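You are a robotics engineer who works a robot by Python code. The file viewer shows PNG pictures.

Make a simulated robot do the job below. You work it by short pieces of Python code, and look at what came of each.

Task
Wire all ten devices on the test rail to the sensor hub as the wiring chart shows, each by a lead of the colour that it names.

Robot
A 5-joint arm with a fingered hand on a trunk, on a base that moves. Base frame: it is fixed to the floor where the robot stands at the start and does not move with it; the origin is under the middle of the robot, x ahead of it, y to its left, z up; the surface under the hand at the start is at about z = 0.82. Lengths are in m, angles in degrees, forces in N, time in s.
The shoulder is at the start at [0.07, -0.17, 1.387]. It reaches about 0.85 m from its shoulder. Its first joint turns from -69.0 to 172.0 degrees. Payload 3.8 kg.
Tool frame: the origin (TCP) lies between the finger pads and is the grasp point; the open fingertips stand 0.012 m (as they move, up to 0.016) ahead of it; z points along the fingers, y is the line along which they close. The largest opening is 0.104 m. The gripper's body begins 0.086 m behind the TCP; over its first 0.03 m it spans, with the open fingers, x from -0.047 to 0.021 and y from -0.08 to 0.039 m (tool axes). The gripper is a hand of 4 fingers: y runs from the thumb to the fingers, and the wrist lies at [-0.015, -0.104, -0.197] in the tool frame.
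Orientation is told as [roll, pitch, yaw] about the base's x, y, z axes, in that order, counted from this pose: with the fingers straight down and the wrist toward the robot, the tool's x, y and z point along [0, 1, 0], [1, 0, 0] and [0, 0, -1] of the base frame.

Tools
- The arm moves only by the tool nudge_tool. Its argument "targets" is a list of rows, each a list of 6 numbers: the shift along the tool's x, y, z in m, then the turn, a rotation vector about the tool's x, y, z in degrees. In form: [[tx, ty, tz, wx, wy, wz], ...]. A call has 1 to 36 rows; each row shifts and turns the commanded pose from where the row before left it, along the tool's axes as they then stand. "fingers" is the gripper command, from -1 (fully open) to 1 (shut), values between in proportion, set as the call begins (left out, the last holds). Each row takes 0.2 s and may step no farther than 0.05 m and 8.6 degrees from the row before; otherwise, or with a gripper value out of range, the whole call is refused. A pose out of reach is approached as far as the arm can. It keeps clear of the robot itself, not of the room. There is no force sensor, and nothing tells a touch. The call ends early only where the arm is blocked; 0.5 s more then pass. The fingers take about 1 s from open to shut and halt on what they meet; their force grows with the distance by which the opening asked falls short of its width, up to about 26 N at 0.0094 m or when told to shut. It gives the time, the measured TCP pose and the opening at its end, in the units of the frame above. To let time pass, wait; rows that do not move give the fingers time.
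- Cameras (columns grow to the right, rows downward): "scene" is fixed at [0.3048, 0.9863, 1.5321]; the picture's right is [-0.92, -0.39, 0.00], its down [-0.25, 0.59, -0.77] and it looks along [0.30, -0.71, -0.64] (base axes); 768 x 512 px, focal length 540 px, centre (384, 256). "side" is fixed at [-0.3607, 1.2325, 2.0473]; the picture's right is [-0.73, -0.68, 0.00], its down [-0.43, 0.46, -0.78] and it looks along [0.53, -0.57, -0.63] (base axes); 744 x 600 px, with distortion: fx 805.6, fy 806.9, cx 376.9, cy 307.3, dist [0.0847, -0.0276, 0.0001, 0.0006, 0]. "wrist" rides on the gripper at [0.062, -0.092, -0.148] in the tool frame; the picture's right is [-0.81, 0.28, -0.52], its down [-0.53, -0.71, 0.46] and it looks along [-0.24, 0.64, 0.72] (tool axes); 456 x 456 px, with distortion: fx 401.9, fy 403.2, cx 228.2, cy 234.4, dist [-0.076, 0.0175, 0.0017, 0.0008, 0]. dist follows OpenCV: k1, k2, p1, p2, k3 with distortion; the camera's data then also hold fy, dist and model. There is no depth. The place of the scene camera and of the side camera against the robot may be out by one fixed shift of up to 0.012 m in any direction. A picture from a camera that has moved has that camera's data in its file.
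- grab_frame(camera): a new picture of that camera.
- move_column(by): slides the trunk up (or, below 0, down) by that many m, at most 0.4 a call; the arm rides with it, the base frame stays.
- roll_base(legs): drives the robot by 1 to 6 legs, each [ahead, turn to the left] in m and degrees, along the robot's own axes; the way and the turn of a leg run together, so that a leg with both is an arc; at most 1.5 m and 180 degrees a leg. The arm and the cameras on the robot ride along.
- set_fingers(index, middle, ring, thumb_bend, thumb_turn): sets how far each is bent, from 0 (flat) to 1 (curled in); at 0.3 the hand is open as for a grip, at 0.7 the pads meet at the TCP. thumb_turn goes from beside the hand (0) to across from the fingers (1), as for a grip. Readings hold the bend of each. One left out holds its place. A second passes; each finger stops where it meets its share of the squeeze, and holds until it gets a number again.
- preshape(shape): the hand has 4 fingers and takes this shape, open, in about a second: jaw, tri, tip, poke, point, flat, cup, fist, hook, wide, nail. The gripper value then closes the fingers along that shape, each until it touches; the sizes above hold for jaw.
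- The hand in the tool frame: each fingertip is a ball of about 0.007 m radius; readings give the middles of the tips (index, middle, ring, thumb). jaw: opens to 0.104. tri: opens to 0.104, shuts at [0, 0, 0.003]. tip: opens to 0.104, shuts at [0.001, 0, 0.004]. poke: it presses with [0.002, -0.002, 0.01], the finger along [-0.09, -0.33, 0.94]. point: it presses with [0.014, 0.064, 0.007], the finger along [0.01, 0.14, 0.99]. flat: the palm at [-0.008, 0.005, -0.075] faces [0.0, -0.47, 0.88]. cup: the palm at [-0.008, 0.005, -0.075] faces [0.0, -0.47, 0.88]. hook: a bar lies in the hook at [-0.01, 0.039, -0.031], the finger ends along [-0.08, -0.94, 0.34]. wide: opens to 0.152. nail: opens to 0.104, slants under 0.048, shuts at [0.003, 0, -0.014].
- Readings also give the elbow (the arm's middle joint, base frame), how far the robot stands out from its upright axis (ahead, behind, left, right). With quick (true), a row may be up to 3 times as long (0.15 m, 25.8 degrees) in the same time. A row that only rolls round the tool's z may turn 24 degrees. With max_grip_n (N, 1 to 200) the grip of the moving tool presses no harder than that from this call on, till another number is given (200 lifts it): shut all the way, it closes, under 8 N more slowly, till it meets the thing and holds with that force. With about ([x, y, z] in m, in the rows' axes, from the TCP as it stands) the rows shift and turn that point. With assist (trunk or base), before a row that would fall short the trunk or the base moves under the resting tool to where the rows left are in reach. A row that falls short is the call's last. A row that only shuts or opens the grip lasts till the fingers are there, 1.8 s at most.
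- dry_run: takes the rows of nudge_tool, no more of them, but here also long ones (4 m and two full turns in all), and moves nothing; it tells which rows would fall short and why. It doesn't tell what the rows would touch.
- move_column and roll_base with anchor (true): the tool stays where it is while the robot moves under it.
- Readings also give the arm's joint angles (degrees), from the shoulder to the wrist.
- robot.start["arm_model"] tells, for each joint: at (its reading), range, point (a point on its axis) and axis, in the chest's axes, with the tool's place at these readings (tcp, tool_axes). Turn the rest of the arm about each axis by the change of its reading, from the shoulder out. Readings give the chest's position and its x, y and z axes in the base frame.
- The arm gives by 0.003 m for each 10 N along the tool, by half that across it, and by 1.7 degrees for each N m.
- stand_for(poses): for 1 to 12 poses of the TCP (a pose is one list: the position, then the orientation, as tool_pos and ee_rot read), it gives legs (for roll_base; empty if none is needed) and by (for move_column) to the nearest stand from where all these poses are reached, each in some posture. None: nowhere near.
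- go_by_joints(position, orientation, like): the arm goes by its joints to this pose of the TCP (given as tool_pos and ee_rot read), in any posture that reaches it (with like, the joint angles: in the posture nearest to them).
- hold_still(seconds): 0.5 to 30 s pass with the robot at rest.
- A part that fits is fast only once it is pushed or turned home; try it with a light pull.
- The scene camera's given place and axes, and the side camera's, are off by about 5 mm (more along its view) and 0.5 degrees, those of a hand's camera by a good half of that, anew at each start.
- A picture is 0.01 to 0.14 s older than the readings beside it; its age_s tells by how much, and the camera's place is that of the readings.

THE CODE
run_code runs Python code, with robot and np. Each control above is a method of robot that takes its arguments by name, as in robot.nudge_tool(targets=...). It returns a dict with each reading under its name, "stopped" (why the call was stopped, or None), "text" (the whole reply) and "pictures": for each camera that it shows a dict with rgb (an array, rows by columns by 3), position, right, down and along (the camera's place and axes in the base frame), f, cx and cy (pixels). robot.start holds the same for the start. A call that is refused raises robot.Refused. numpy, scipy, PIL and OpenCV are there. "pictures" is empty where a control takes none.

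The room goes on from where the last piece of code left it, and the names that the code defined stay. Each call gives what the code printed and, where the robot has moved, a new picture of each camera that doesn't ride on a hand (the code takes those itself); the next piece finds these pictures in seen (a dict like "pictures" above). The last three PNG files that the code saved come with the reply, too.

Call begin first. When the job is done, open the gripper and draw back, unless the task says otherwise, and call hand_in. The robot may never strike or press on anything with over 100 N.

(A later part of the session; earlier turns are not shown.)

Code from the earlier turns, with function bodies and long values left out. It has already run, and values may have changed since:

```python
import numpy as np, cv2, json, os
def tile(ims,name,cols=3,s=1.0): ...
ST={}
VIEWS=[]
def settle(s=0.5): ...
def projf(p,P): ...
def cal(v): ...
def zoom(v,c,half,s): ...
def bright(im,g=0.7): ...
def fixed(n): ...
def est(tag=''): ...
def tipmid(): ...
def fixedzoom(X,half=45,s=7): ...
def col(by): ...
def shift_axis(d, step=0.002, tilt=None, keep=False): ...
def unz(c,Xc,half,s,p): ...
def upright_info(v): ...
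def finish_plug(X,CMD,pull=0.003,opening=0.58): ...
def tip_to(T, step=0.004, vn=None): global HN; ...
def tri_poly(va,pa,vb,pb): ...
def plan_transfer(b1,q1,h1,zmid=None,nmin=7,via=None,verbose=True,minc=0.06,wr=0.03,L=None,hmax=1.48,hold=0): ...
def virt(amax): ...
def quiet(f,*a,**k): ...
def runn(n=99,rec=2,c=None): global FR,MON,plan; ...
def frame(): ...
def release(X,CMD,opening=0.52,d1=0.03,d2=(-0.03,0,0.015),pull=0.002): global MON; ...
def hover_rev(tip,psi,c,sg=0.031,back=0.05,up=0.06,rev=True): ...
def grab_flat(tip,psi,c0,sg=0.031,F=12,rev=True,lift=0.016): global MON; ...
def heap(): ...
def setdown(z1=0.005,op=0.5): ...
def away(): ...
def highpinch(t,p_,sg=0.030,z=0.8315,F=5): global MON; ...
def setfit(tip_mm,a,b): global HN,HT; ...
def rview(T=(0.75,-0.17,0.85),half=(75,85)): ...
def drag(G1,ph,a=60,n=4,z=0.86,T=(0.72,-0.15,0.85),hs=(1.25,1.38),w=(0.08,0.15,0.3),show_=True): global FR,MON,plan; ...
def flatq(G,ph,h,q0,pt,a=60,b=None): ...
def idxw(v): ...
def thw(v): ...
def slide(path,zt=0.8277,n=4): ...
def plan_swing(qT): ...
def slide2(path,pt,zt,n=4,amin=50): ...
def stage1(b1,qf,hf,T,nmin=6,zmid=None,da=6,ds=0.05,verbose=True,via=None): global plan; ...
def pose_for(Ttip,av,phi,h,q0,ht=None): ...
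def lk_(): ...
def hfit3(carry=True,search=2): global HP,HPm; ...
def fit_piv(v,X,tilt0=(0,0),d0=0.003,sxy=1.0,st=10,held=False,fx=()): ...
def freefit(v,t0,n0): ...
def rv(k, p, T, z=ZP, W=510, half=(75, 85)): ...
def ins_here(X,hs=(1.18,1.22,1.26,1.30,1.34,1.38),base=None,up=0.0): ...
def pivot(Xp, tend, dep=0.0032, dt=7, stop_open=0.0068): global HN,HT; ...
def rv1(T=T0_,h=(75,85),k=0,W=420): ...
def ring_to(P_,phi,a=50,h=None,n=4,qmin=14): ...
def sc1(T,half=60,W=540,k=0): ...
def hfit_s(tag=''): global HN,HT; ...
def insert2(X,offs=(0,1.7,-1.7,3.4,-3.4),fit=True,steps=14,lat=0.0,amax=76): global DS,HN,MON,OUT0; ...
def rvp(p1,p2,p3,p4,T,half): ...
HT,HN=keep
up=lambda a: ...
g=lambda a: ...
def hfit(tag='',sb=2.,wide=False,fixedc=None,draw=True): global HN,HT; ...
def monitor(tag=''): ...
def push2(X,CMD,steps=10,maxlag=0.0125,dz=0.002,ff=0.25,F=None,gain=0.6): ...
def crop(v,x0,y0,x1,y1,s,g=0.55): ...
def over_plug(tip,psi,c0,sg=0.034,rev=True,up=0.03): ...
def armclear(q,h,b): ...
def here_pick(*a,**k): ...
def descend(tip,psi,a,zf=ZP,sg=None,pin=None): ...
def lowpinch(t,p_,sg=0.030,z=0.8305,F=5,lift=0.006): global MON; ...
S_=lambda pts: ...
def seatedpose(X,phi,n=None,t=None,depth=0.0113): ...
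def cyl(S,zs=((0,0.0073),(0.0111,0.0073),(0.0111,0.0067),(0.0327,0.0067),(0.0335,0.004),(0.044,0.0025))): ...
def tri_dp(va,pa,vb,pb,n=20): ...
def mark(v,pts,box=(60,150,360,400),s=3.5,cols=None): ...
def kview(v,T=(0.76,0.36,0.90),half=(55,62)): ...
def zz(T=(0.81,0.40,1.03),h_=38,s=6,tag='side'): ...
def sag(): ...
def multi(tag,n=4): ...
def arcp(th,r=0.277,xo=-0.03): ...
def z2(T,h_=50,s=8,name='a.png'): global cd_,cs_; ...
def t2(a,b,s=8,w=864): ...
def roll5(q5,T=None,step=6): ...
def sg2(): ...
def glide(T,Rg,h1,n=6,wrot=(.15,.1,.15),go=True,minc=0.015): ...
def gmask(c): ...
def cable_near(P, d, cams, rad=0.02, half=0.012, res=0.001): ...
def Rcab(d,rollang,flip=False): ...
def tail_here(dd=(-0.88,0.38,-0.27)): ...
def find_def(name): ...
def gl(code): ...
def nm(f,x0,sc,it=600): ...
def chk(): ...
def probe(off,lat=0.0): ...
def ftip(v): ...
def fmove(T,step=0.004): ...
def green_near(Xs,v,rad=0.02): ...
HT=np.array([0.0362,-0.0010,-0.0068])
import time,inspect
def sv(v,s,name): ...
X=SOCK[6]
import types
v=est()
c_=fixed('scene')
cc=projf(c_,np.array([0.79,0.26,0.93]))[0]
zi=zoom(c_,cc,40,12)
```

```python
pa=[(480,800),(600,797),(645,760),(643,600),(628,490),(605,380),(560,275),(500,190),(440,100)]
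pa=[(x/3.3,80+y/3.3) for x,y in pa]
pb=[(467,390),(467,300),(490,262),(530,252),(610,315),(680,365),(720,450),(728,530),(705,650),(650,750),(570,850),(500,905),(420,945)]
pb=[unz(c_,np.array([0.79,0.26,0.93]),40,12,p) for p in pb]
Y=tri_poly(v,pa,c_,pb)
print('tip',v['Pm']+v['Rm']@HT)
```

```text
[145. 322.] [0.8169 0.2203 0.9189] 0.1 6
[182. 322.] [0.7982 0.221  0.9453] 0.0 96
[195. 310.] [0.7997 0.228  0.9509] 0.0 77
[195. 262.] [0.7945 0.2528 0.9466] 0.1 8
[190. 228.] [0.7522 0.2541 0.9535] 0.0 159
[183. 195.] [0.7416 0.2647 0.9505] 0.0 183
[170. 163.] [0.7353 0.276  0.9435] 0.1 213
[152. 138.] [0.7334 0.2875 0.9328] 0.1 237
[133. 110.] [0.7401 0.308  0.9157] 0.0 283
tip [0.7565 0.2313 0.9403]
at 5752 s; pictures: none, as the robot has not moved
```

```python
col(0.027);settle();v=hfit('up',sb=3)
CI=ins_here(X,(1.245,))[0]
plan=plan_transfer(ST['base'],CI['q'],CI['h']+0.088,zmid=1.0,nmin=4,L=[],verbose=True)
runn(rec=0)
```

```text
up open 0.0084 tip [34.2 -3.5  5.9] ab [57.7 -3.1] grip s 36.7 out -0.1 side 0.4 s 0.292
h 1.25 [ 19.  26.  87. -43. -40.] phi -18 res 0.0 cond [0.39 0.1 ] arm clear 0.076
[0 0] [  9.  28.  95. -43. -33.] h1.37 P [0.79 0.23 1.  ] swing [0.77 0.23 1.  ] n [-0.  0. -1.] y [0.3 0.9 0.1] c 0.117 0.117
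[0 0] [ 12.  27.  92. -43. -35.] h1.36 P [0.8  0.24 1.  ] swing [0.79 0.23 1.  ] n [-0.  0. -1.] y [0.3 0.9 0.1] c 0.113 0.113
[0 0] [ 15.  27.  90. -43. -37.] h1.35 P [0.82 0.25 1.  ] swing [0.8  0.24 1.  ] n [-0.  0. -1.] y [0.3 0.9 0.1] c 0.111 0.111
[0 0] [ 19.  26.  87. -43. -40.] h1.33 P [0.83 0.25 0.99] swing [0.82 0.25 1.  ] n [-0.  0. -1.] y [0.3 0.9 0.1] c 0.108 0.105
[3 a57 b-3 o-0.2 w8.4] [2 a56 b-3 o-0.4 w8.4] [1 a57 b-3 o0.0 w8.4] [0 a58 b-3 o-0.5 w8.4] 
there open 0.0084 tip [34.2 -3.7  5.6] ab [57.5 -3.2] grip s 36.6 out -0.4 side 0.2 s 0.288
   tip-X [-1.2 -0.8 87.5] n [ 0. -0. -1.] tilt 0.1 phi -18
at 5760 s; pictures: scene, side, b.png
```

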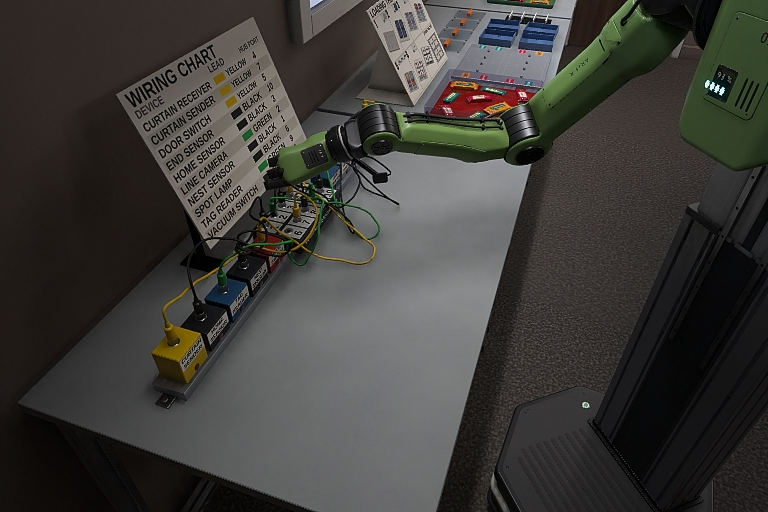

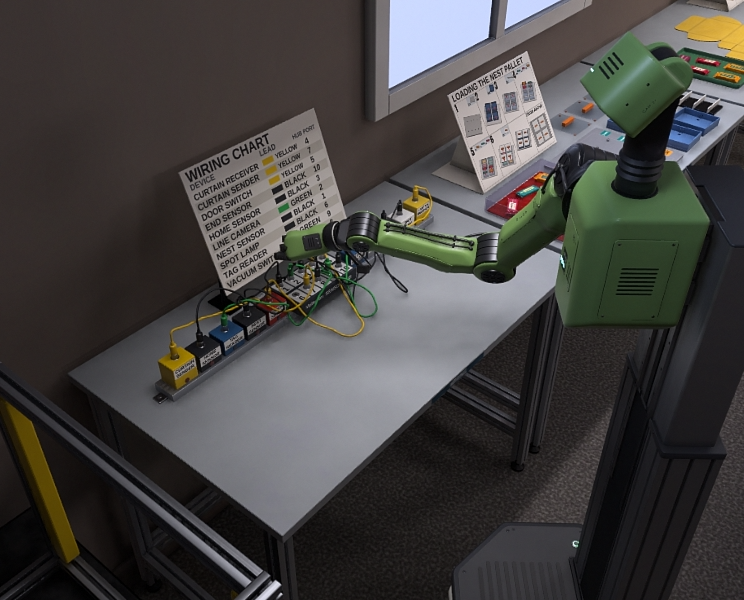

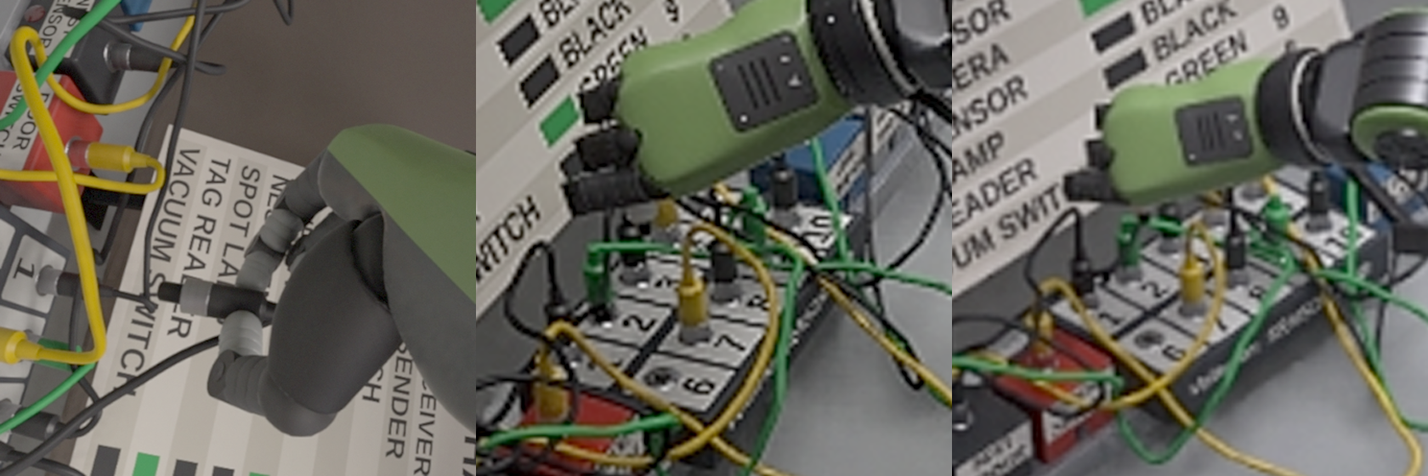

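```python
MON=[];ims=[]
for k in range(3):
    col(-0.021);settle();v=hfit('low',sb=3);upright_info(v);ims.append(cv2.resize(bright(v['rgb'],0.55),(600,600),interpolation=cv2.INTER_CUBIC))
tile(ims,'a.png',3,0.8)
z2(X+[0,0,0.03],40,8,'b.png')
```

```text
low open 0.0084 tip [33.3 -2.6  7.2] ab [55.3 -1.6] grip s 36.6 out -0.1 side 0.4 s 0.260
   tip-X [ 1.5 -0.5 65.9] n [ 0.05  0.01 -1.  ] tilt 2.8 phi -18
low open 0.0084 tip [33.1 -1.8  9. ] ab [52.8 -0.7] grip s 37.5 out -0.1 side 0.7 s 0.202
   tip-X [ 2.6  0.2 43.4] n [ 0.09  0.01 -1.  ] tilt 5.4 phi -18
low open 0.0072 tip [33.9 -3.4  5.8] ab [58.5 -2.8] grip s 37.0 out 0.3 side -0.0 s 0.247
   tip-X [-1.9 -1.2 24. ] n [-0.01  0.01 -1.  ] tilt 0.9 phi -19
org [246.5173 178.3054] [254.7719 243.9698]
at 5766 s; pictures: scene, side, a.png, b.png
```

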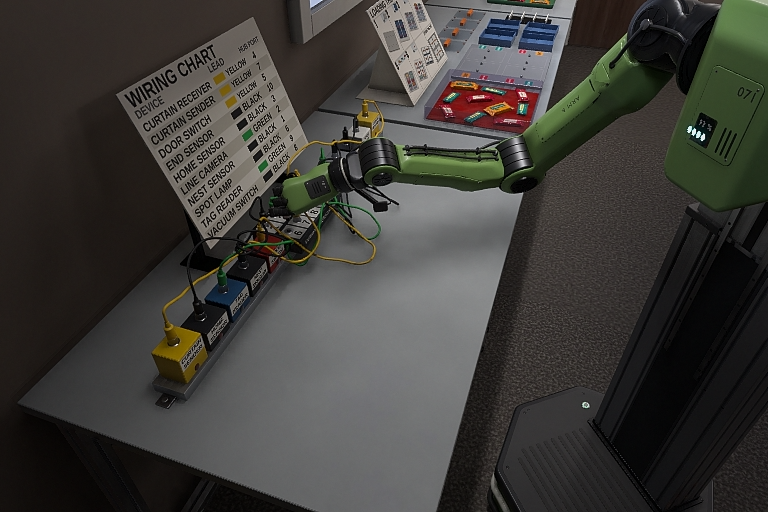

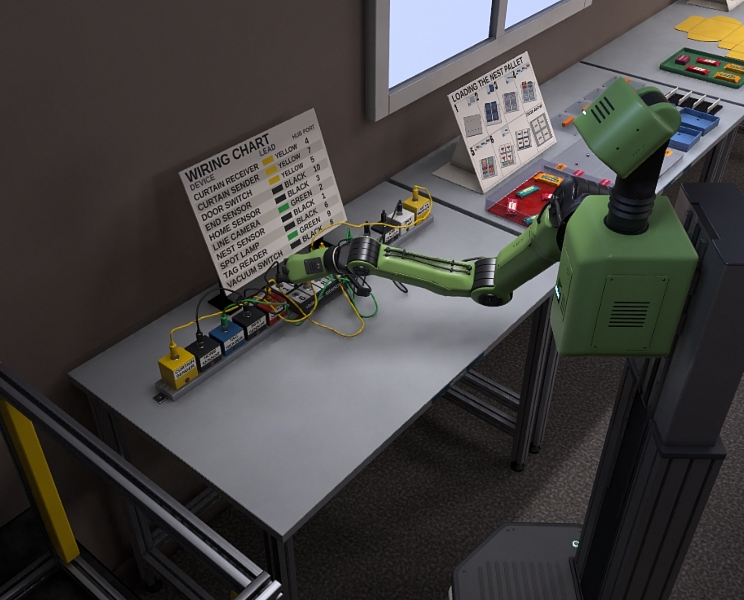

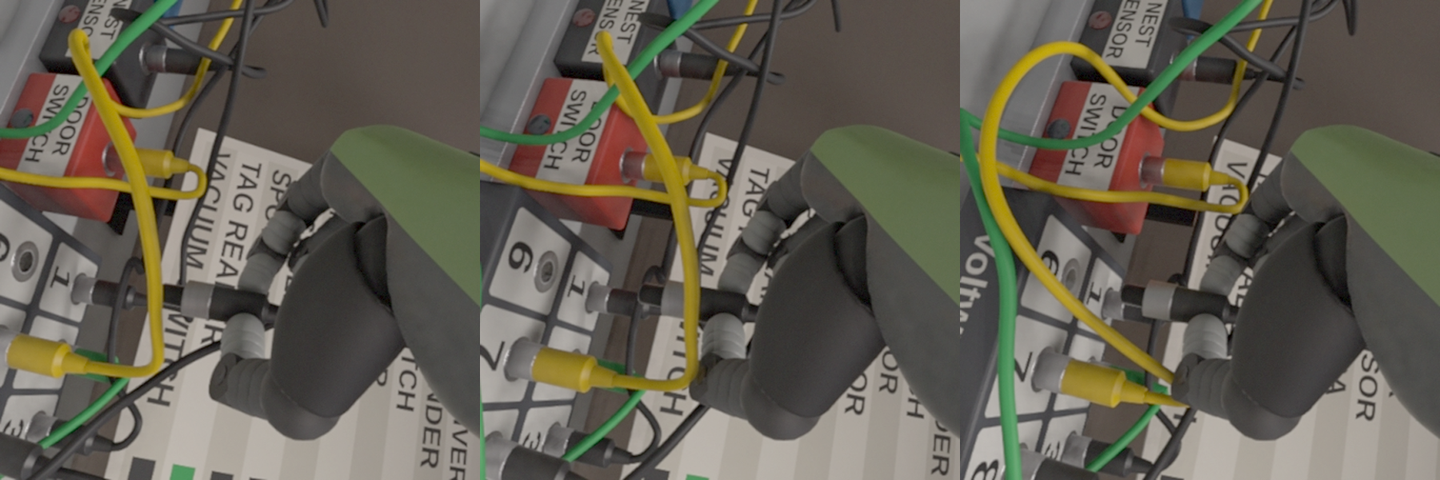

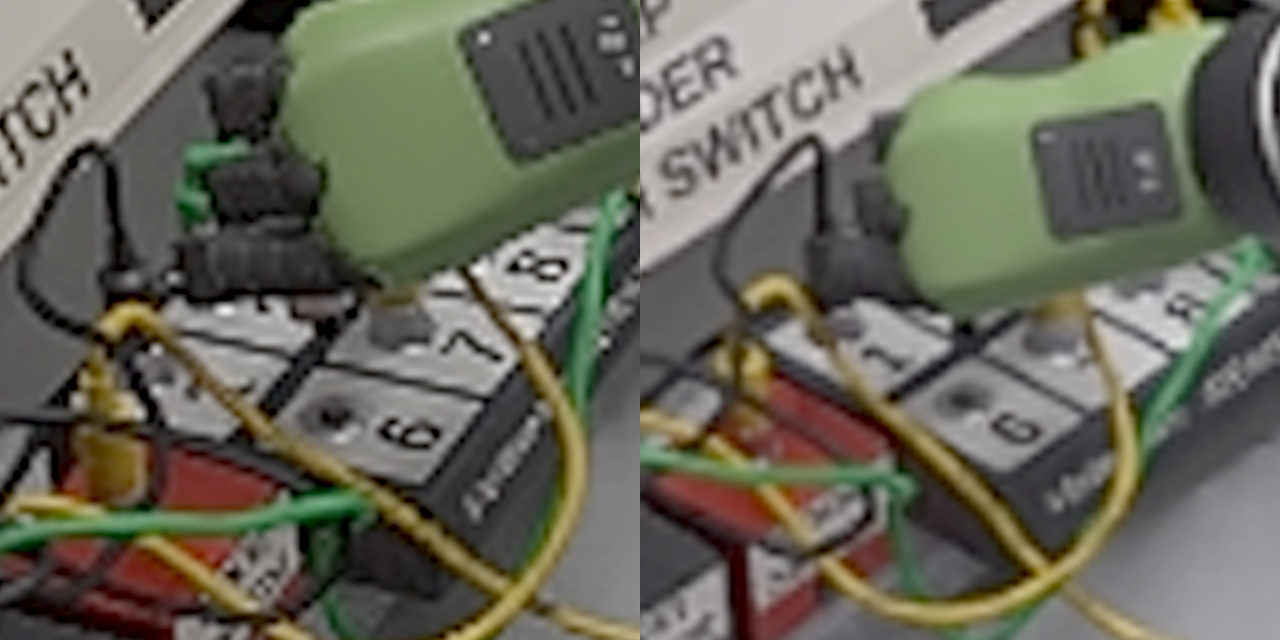

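```python
MON=[];DS=np.array([0,0.0002,0.0005]);tip_to(X+[0,0,0.012],0.002,vn=virt(76));v=hfit('al',sb=3);upright_info(v)
cv2.imwrite('a.png',cv2.cvtColor(crop(v,40,180,300,420,4),cv2.COLOR_RGB2BGR));tile(MON,'b.png',3)
```

```text
al open 0.007 tip [33.9 -5.2  3.7] ab [60.9 -5.7] grip s 37.9 out 0.4 side 0.1 s 0.245
   tip-X [-1.3 -0.7 13.1] n [-0.05 -0.03 -1.  ] tilt 3.6 phi -17
at 5769 s; pictures: scene, side, a.png, b.png
```

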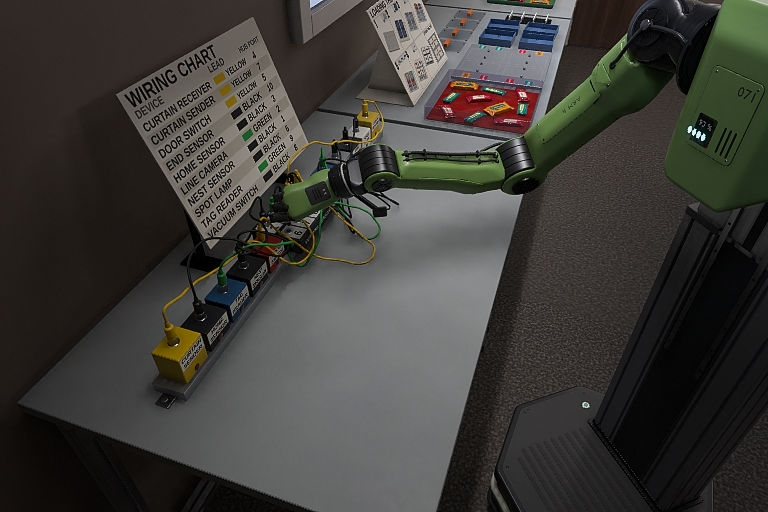

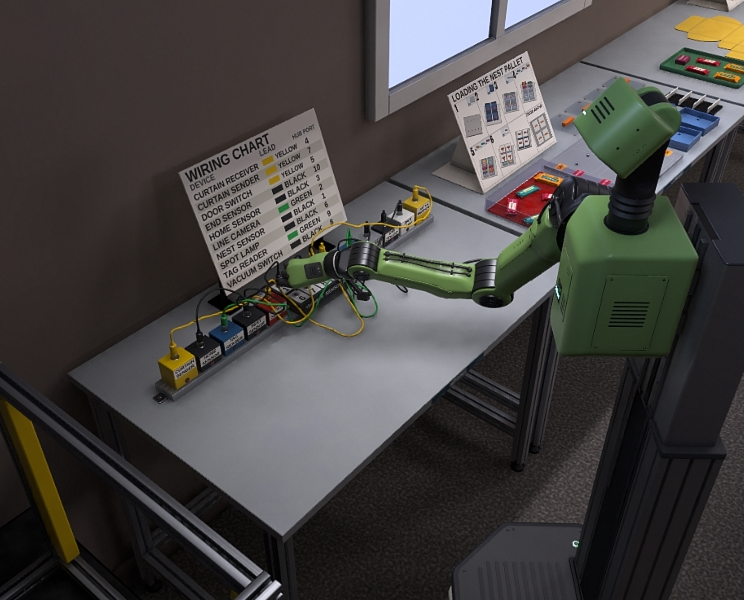

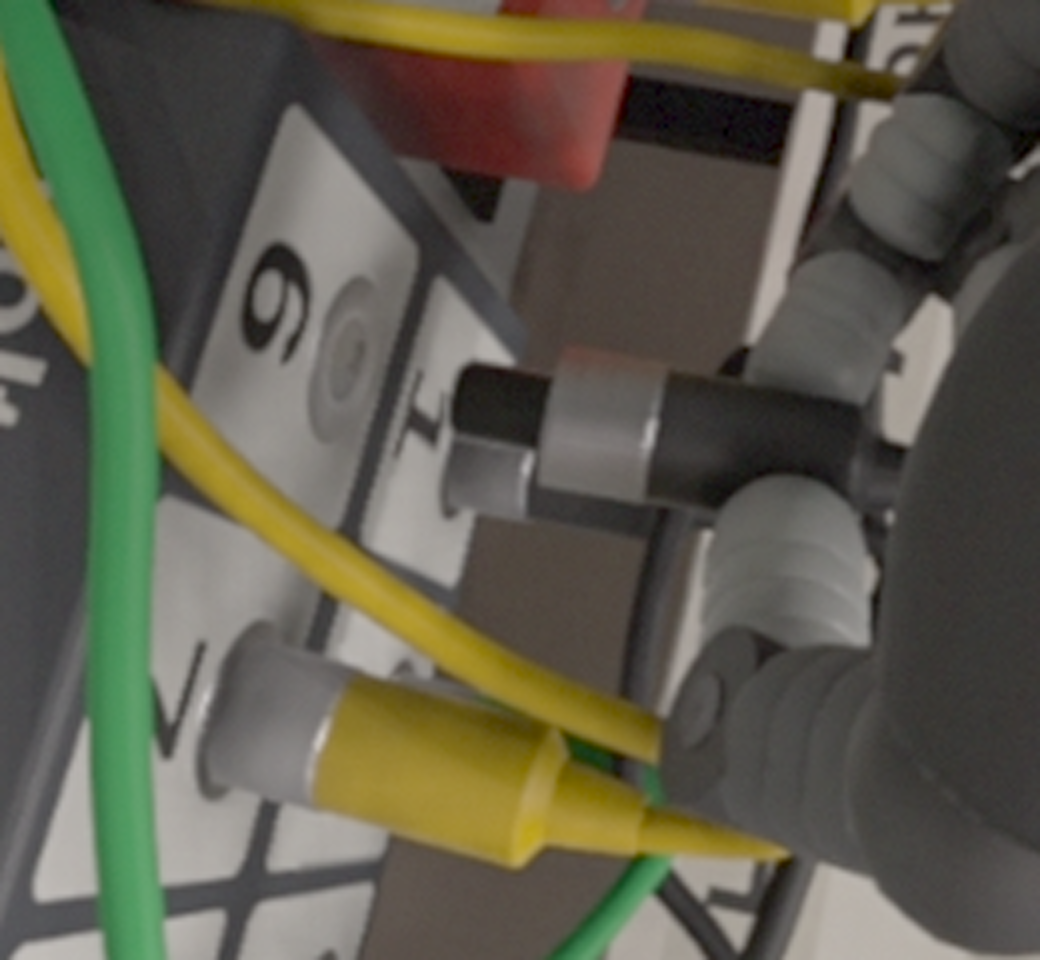

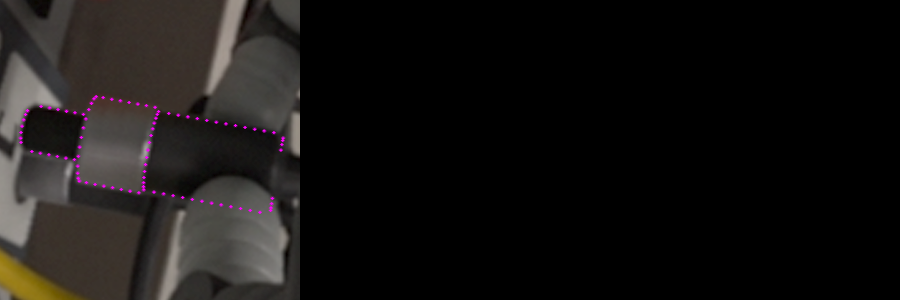

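```python
MON=[];v=hfit('al',sb=3);upright_info(v)
tip_to(X+[0,0,0.005],0.002,vn=virt(76));v=hfit('al2',sb=3);upright_info(v)
u=X-v['position'];u[2]=0;u/=np.linalg.norm(u);m_=tipmid();d_=HT-m_;o_=np.cross(HN,[0,1,0]);OUT0=float((d_-(d_@HN)*HN)@o_/np.linalg.norm(o_))
F,CMD=probe(1.3)
```

```text
al open 0.007 tip [34.  -5.3  3.5] ab [61.  -5.9] grip s 37.9 out 0.3 side 0.1 s 0.243
   tip-X [-1.5 -0.8 13.2] n [-0.06 -0.04 -1.  ] tilt 3.8 phi -17
al2 open 0.007 tip [34.  -5.4  3.4] ab [61. -6.] grip s 37.9 out 0.2 side 0.1 s 0.243
   tip-X [-0.7 -0.4  7.2] n [-0. -0. -1.] tilt 0.3 phi -14
in depth 0.3 [0.9 1.2] s 36.6 sc 0.21 lag 3.6
tip [ 0.4  0.8 -0.4] 0.0071
at 5774 s; pictures: scene, side, a.png
```

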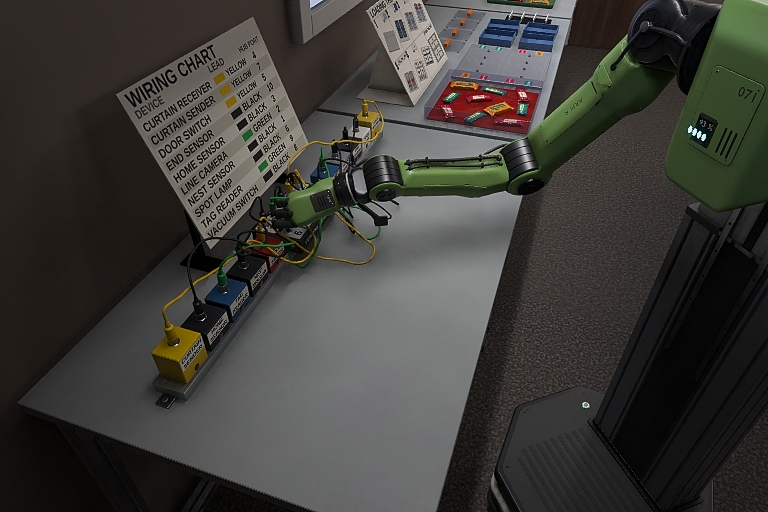

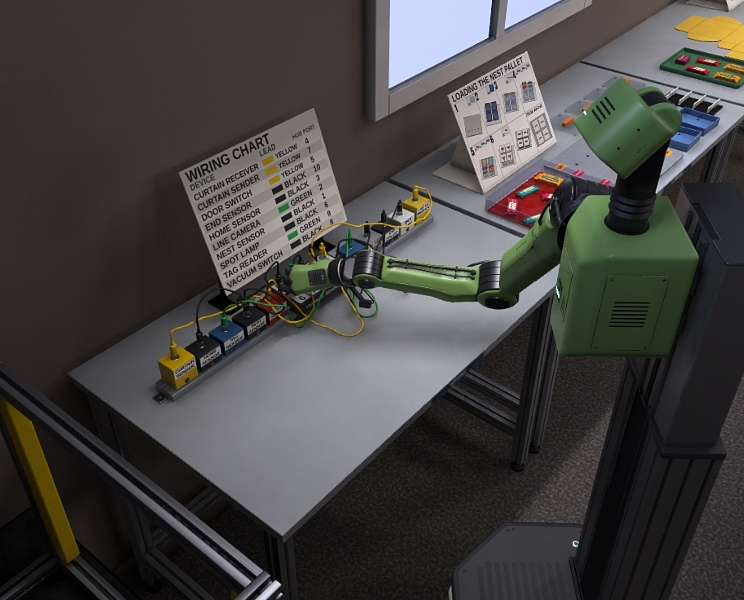

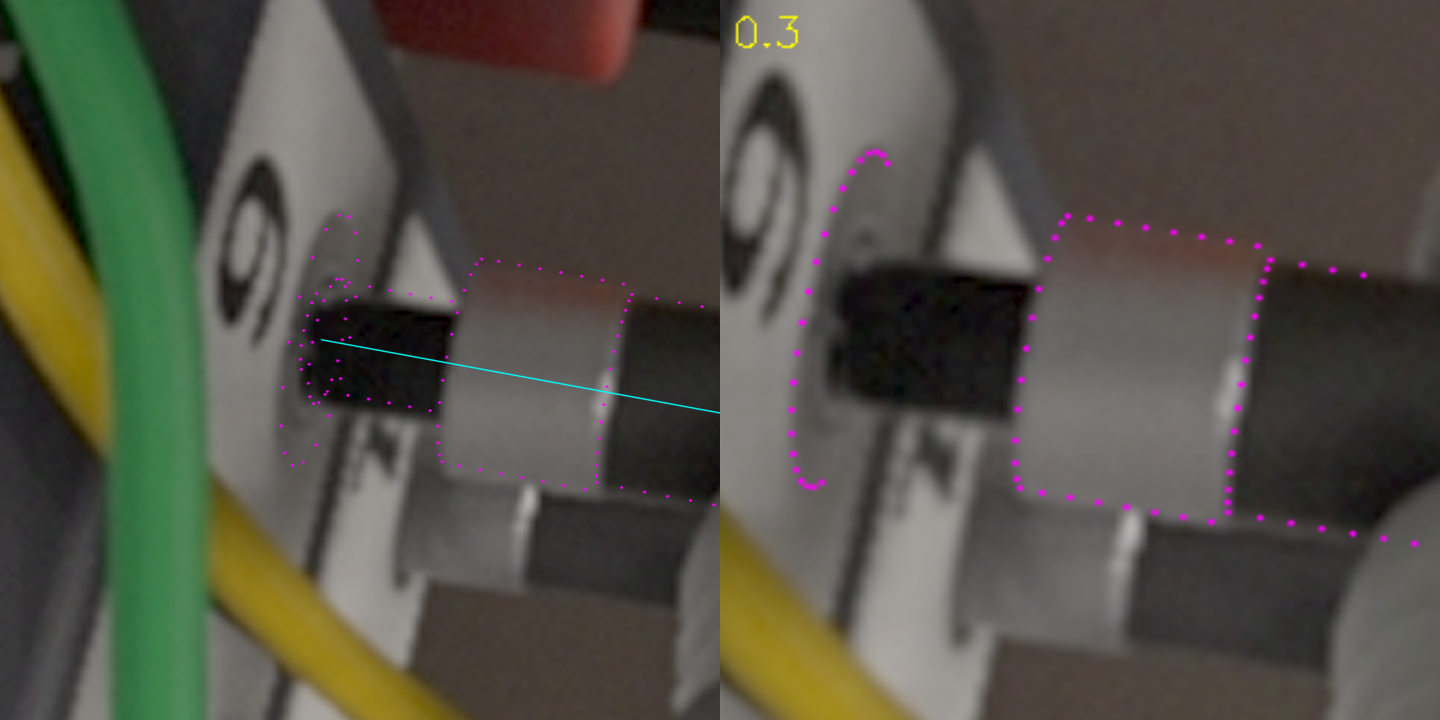

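```python
v=cal(VIEWS[-1]);lag=v['Pm']-CMD;print(lag)
shift_axis([0,0,0.0075],0.002);CMD[2]+=0.0075;settle();v=hfit('up',sb=3);upright_info(v);print('lag',np.round((v['Pm']-CMD)*1000,1))
cv2.imwrite('b.png',cv2.cvtColor(crop(v,40,180,300,440,4),cv2.COLOR_RGB2BGR))
z2(X+[0,-0.01,0.03],35,9,'c.png')
```

```text
[0.     0.     0.0036]
up open 0.0072 tip [34.5 -4.3  3.9] ab [61.2 -4.5] grip s 36.8 out 0.3 side 0.2 s 0.234
   tip-X [0.9 0.6 1.7] n [ 0.    0.03 -1.  ] tilt 1.5 phi -13
lag [ 0.1 -1.3 -1.2]
org [254.1248 180.5688] [262.9362 247.1172]
at 5776 s; pictures: scene, side, b.png, c.png
```

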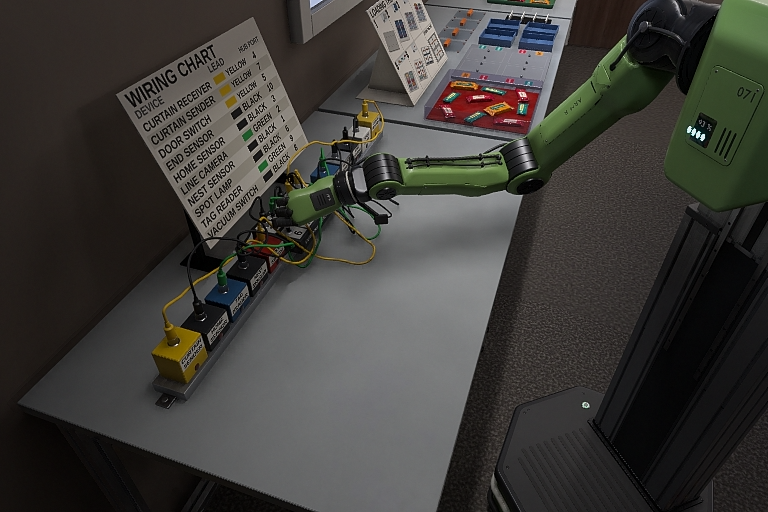

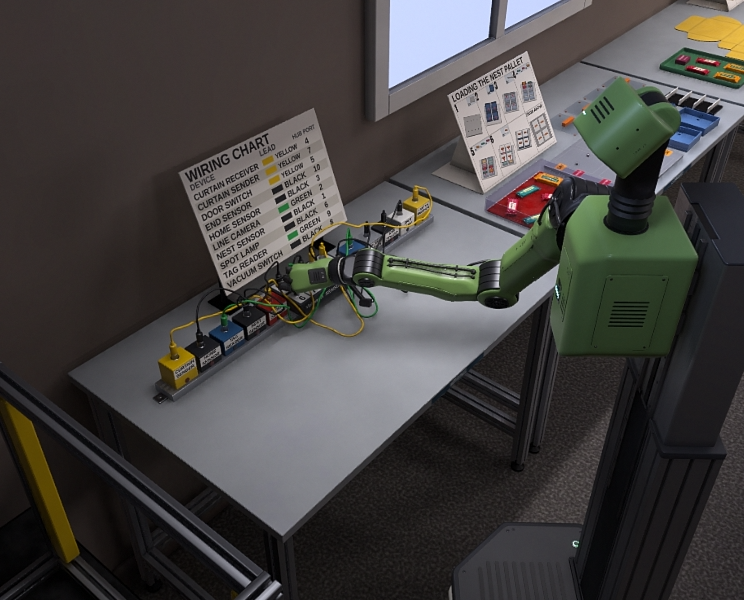

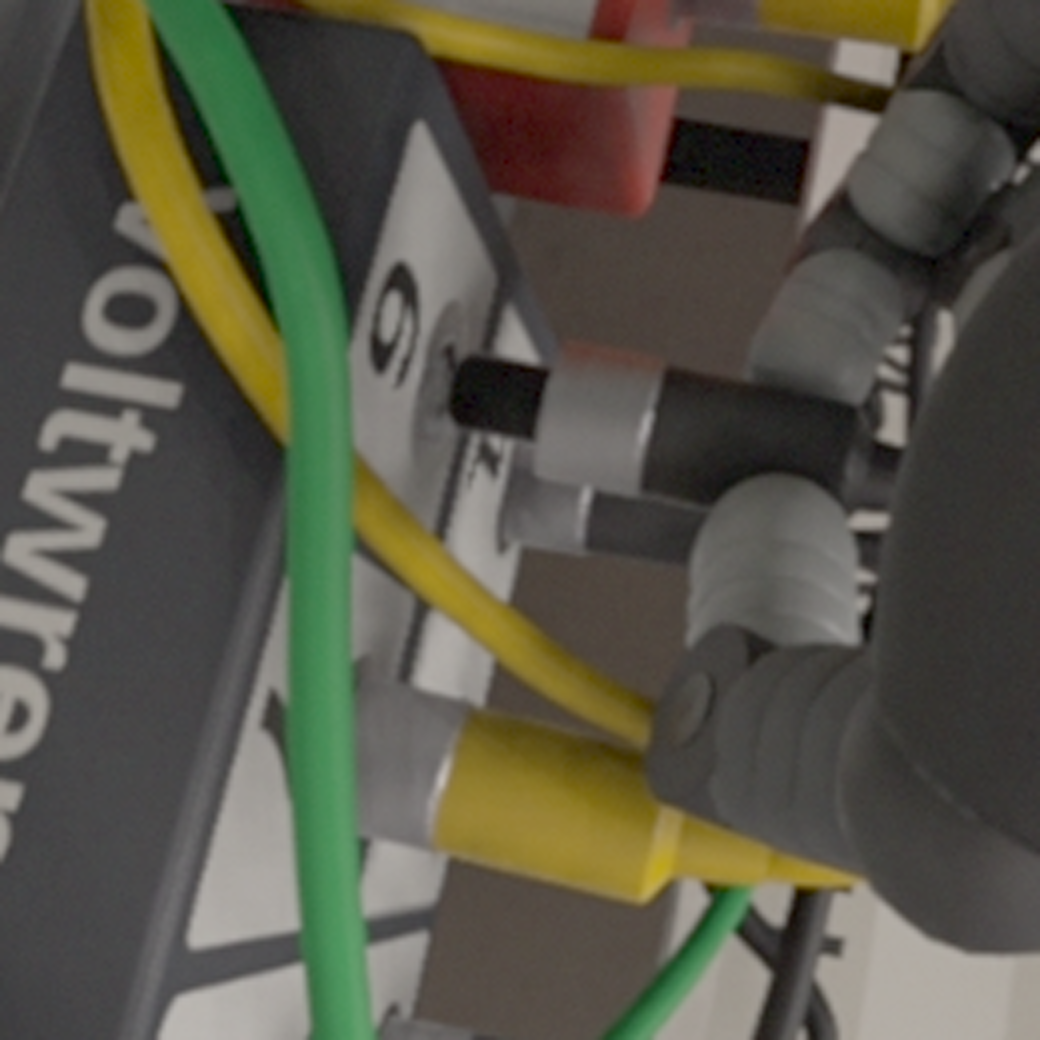

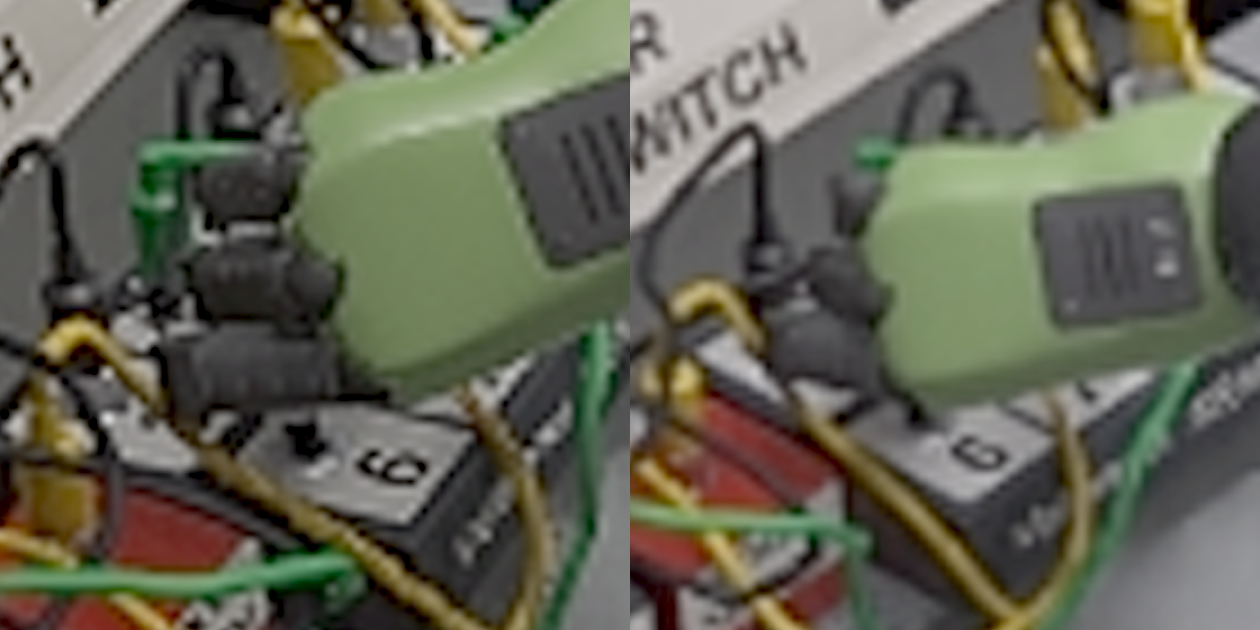

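```python
MON=[];F,CMD=probe(-0.8)
```

```text
in depth 3.5 [2.1 1.2] s 37.7 sc 0.22 lag 0.4
tip [-0.8  1.  -3.6] 0.007
at 5780 s; pictures: scene, side, a.png
```

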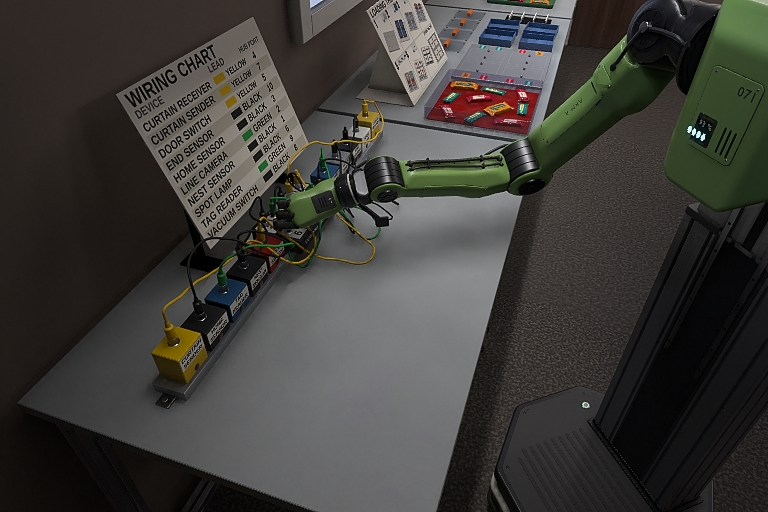

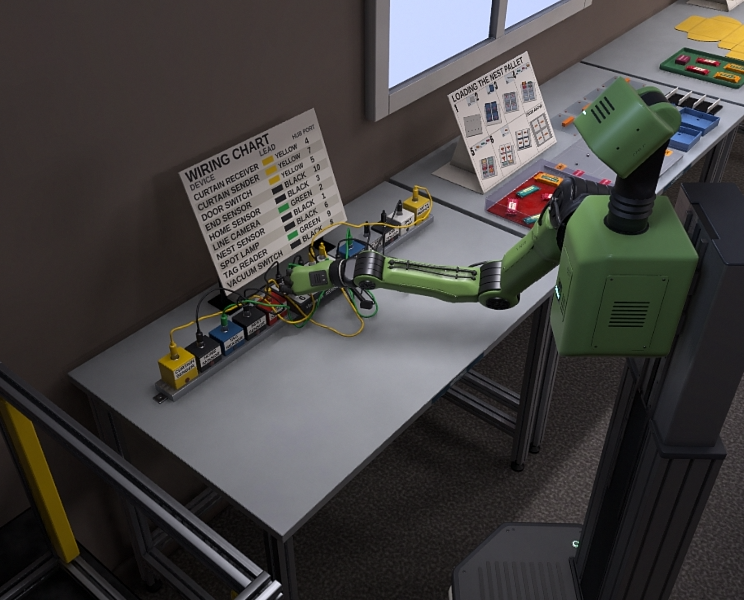

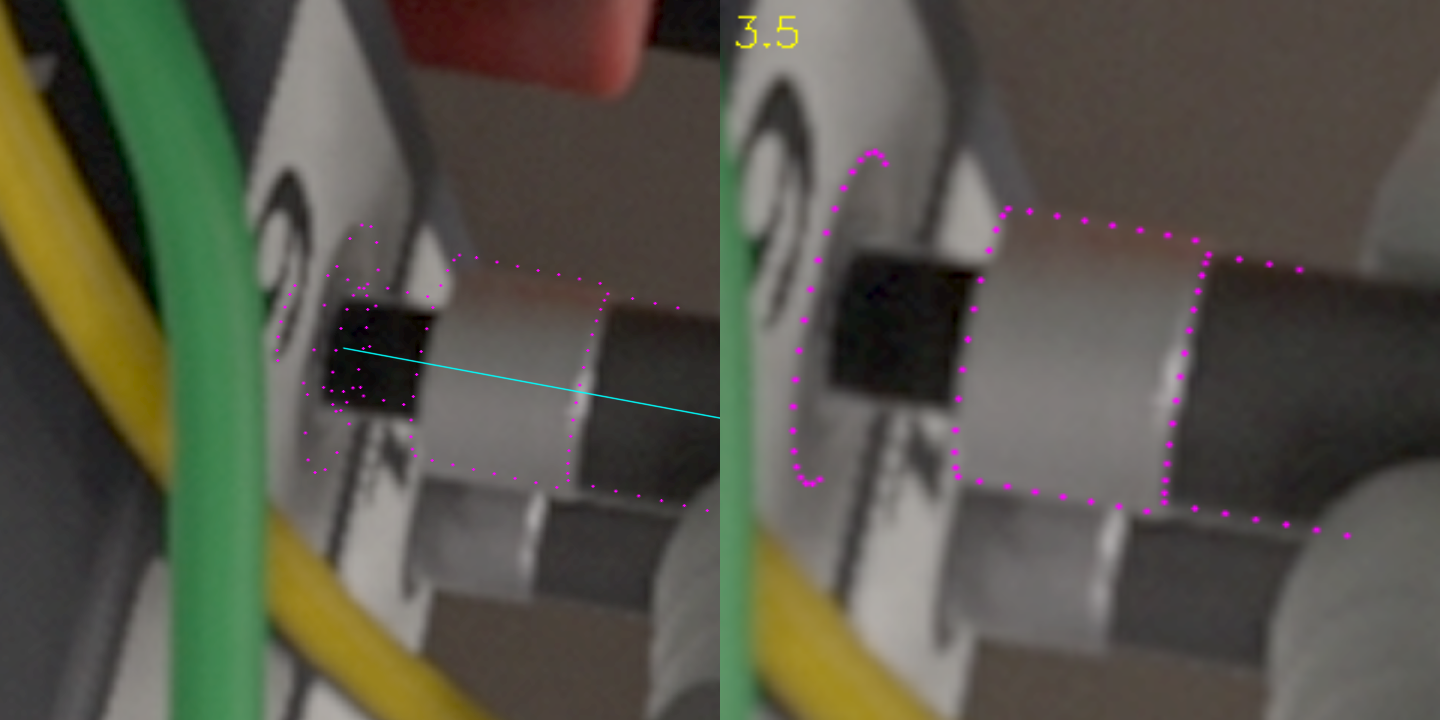

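```python
F,CMD=push2(X,CMD,10,F=F)
```

```text
push 0 model tip [-1.3  1.6 -4.5] | depth 3.8 tilt [1.1 1.6] s 37.2 lag [0.2 1.  1.6] open 0.007 sc 0.22 
push 1 model tip [-2.   2.1 -5.2] | depth 5.1 tilt [-0.7  0.8] s 37.9 lag [-0.   2.5  2.9] open 0.007 sc 0.22 
push 2 model tip [-1.9  1.  -5.5] | depth 5.2 tilt [-2.7 -0.3] s 37.7 lag [-0.1  2.1  4.6] open 0.007 sc 0.22 
push 3 model tip [-1.6  1.  -7.2] | depth 5.9 tilt [-2.2 -0.1] s 36.7 lag [-0.5  2.5  4.9] open 0.0071 sc 0.21 
push 4 model tip [-1.   1.6 -8.4] | depth 8.1 tilt [-0.   1.8] s 37.6 lag [-0.5  3.5  5.7] open 0.0073 sc 0.21 
push 5 model tip [-1.3 -0.3 -9.1] | depth 8.5 tilt [-1.6 -0.6] s 37.4 lag [-0.8  2.7  7. ] open 0.0073 sc 0.21 
push 6 model tip [-1.  -0.3 -9.2] | depth 8.8 tilt [-1.5 -1.4] s 37.9 lag [-0.9  3.   8.9] open 0.0073 sc 0.21 
push 7 model tip [ -0.3   0.4 -12.5] | depth 10.7 tilt [-0.1 -0.2] s 36.4 lag [-0.5  3.8  7.6] open 0.0073 sc 0.21
at 5791 s; pictures: scene, side, a.png
```

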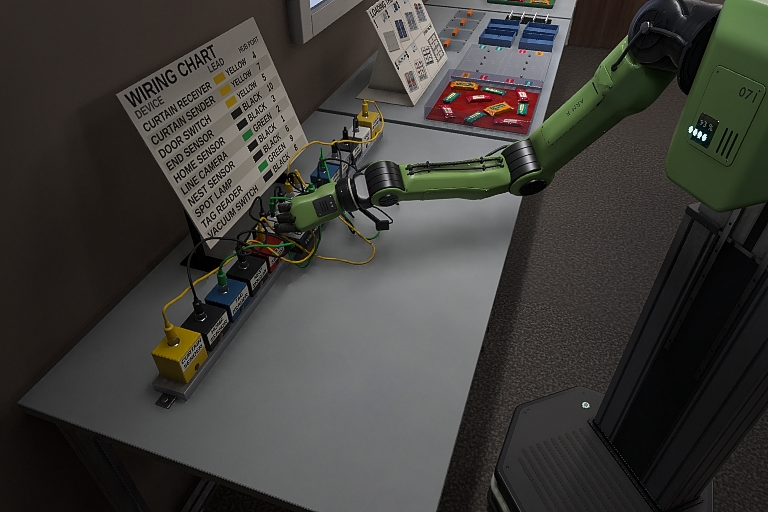

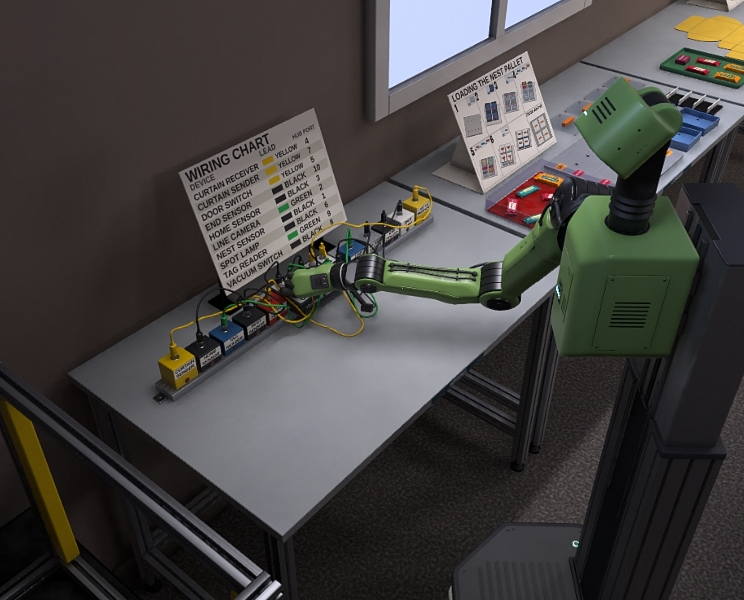

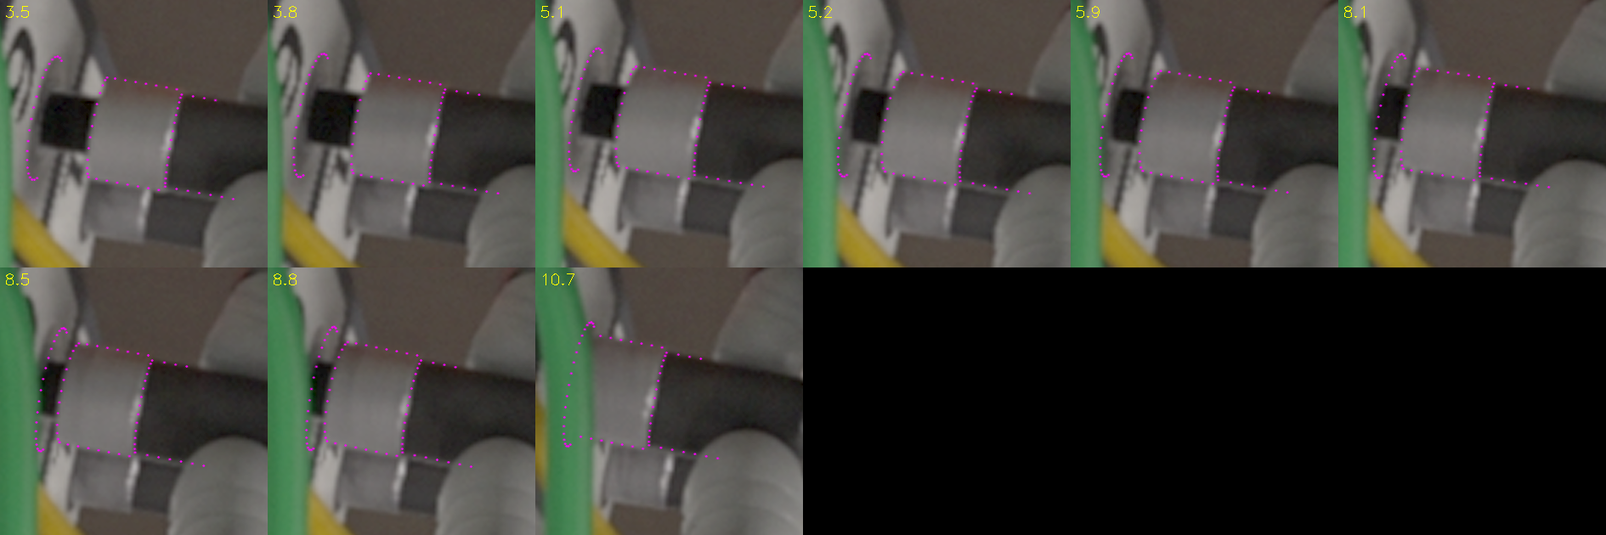

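```python
MON=[];F,CMD=push2(X,CMD,1,dz=0.001)
F=finish_plug(X,CMD,pull=0.002,opening=0.62);tile(MON,'a.png',4)
v=est();cv2.imwrite('b.png',cv2.cvtColor(cv2.resize(bright(v['rgb'],0.55),(900,900),interpolation=cv2.INTER_CUBIC),cv2.COLOR_RGB2BGR))
z2(X+[0,-0.01,0.04],40,8,'c.png')
```

```text
push 0 model tip [ -0.4   0.5 -12.7] | depth 10.9 tilt [-0.1  0.1] s 36.4 lag [-0.5  4.1  8.5] open 0.0074 sc 0.20 
pull: depth 12.4 -> 11.6 lag [-0.6  0.5  0.1]
released depth 11.8 [2.8 1.7] 0.02
org [248.5304 171.4516] [257.6867 238.693 ]
at 5799 s; pictures: scene, side, a.png, b.png, c.png
```

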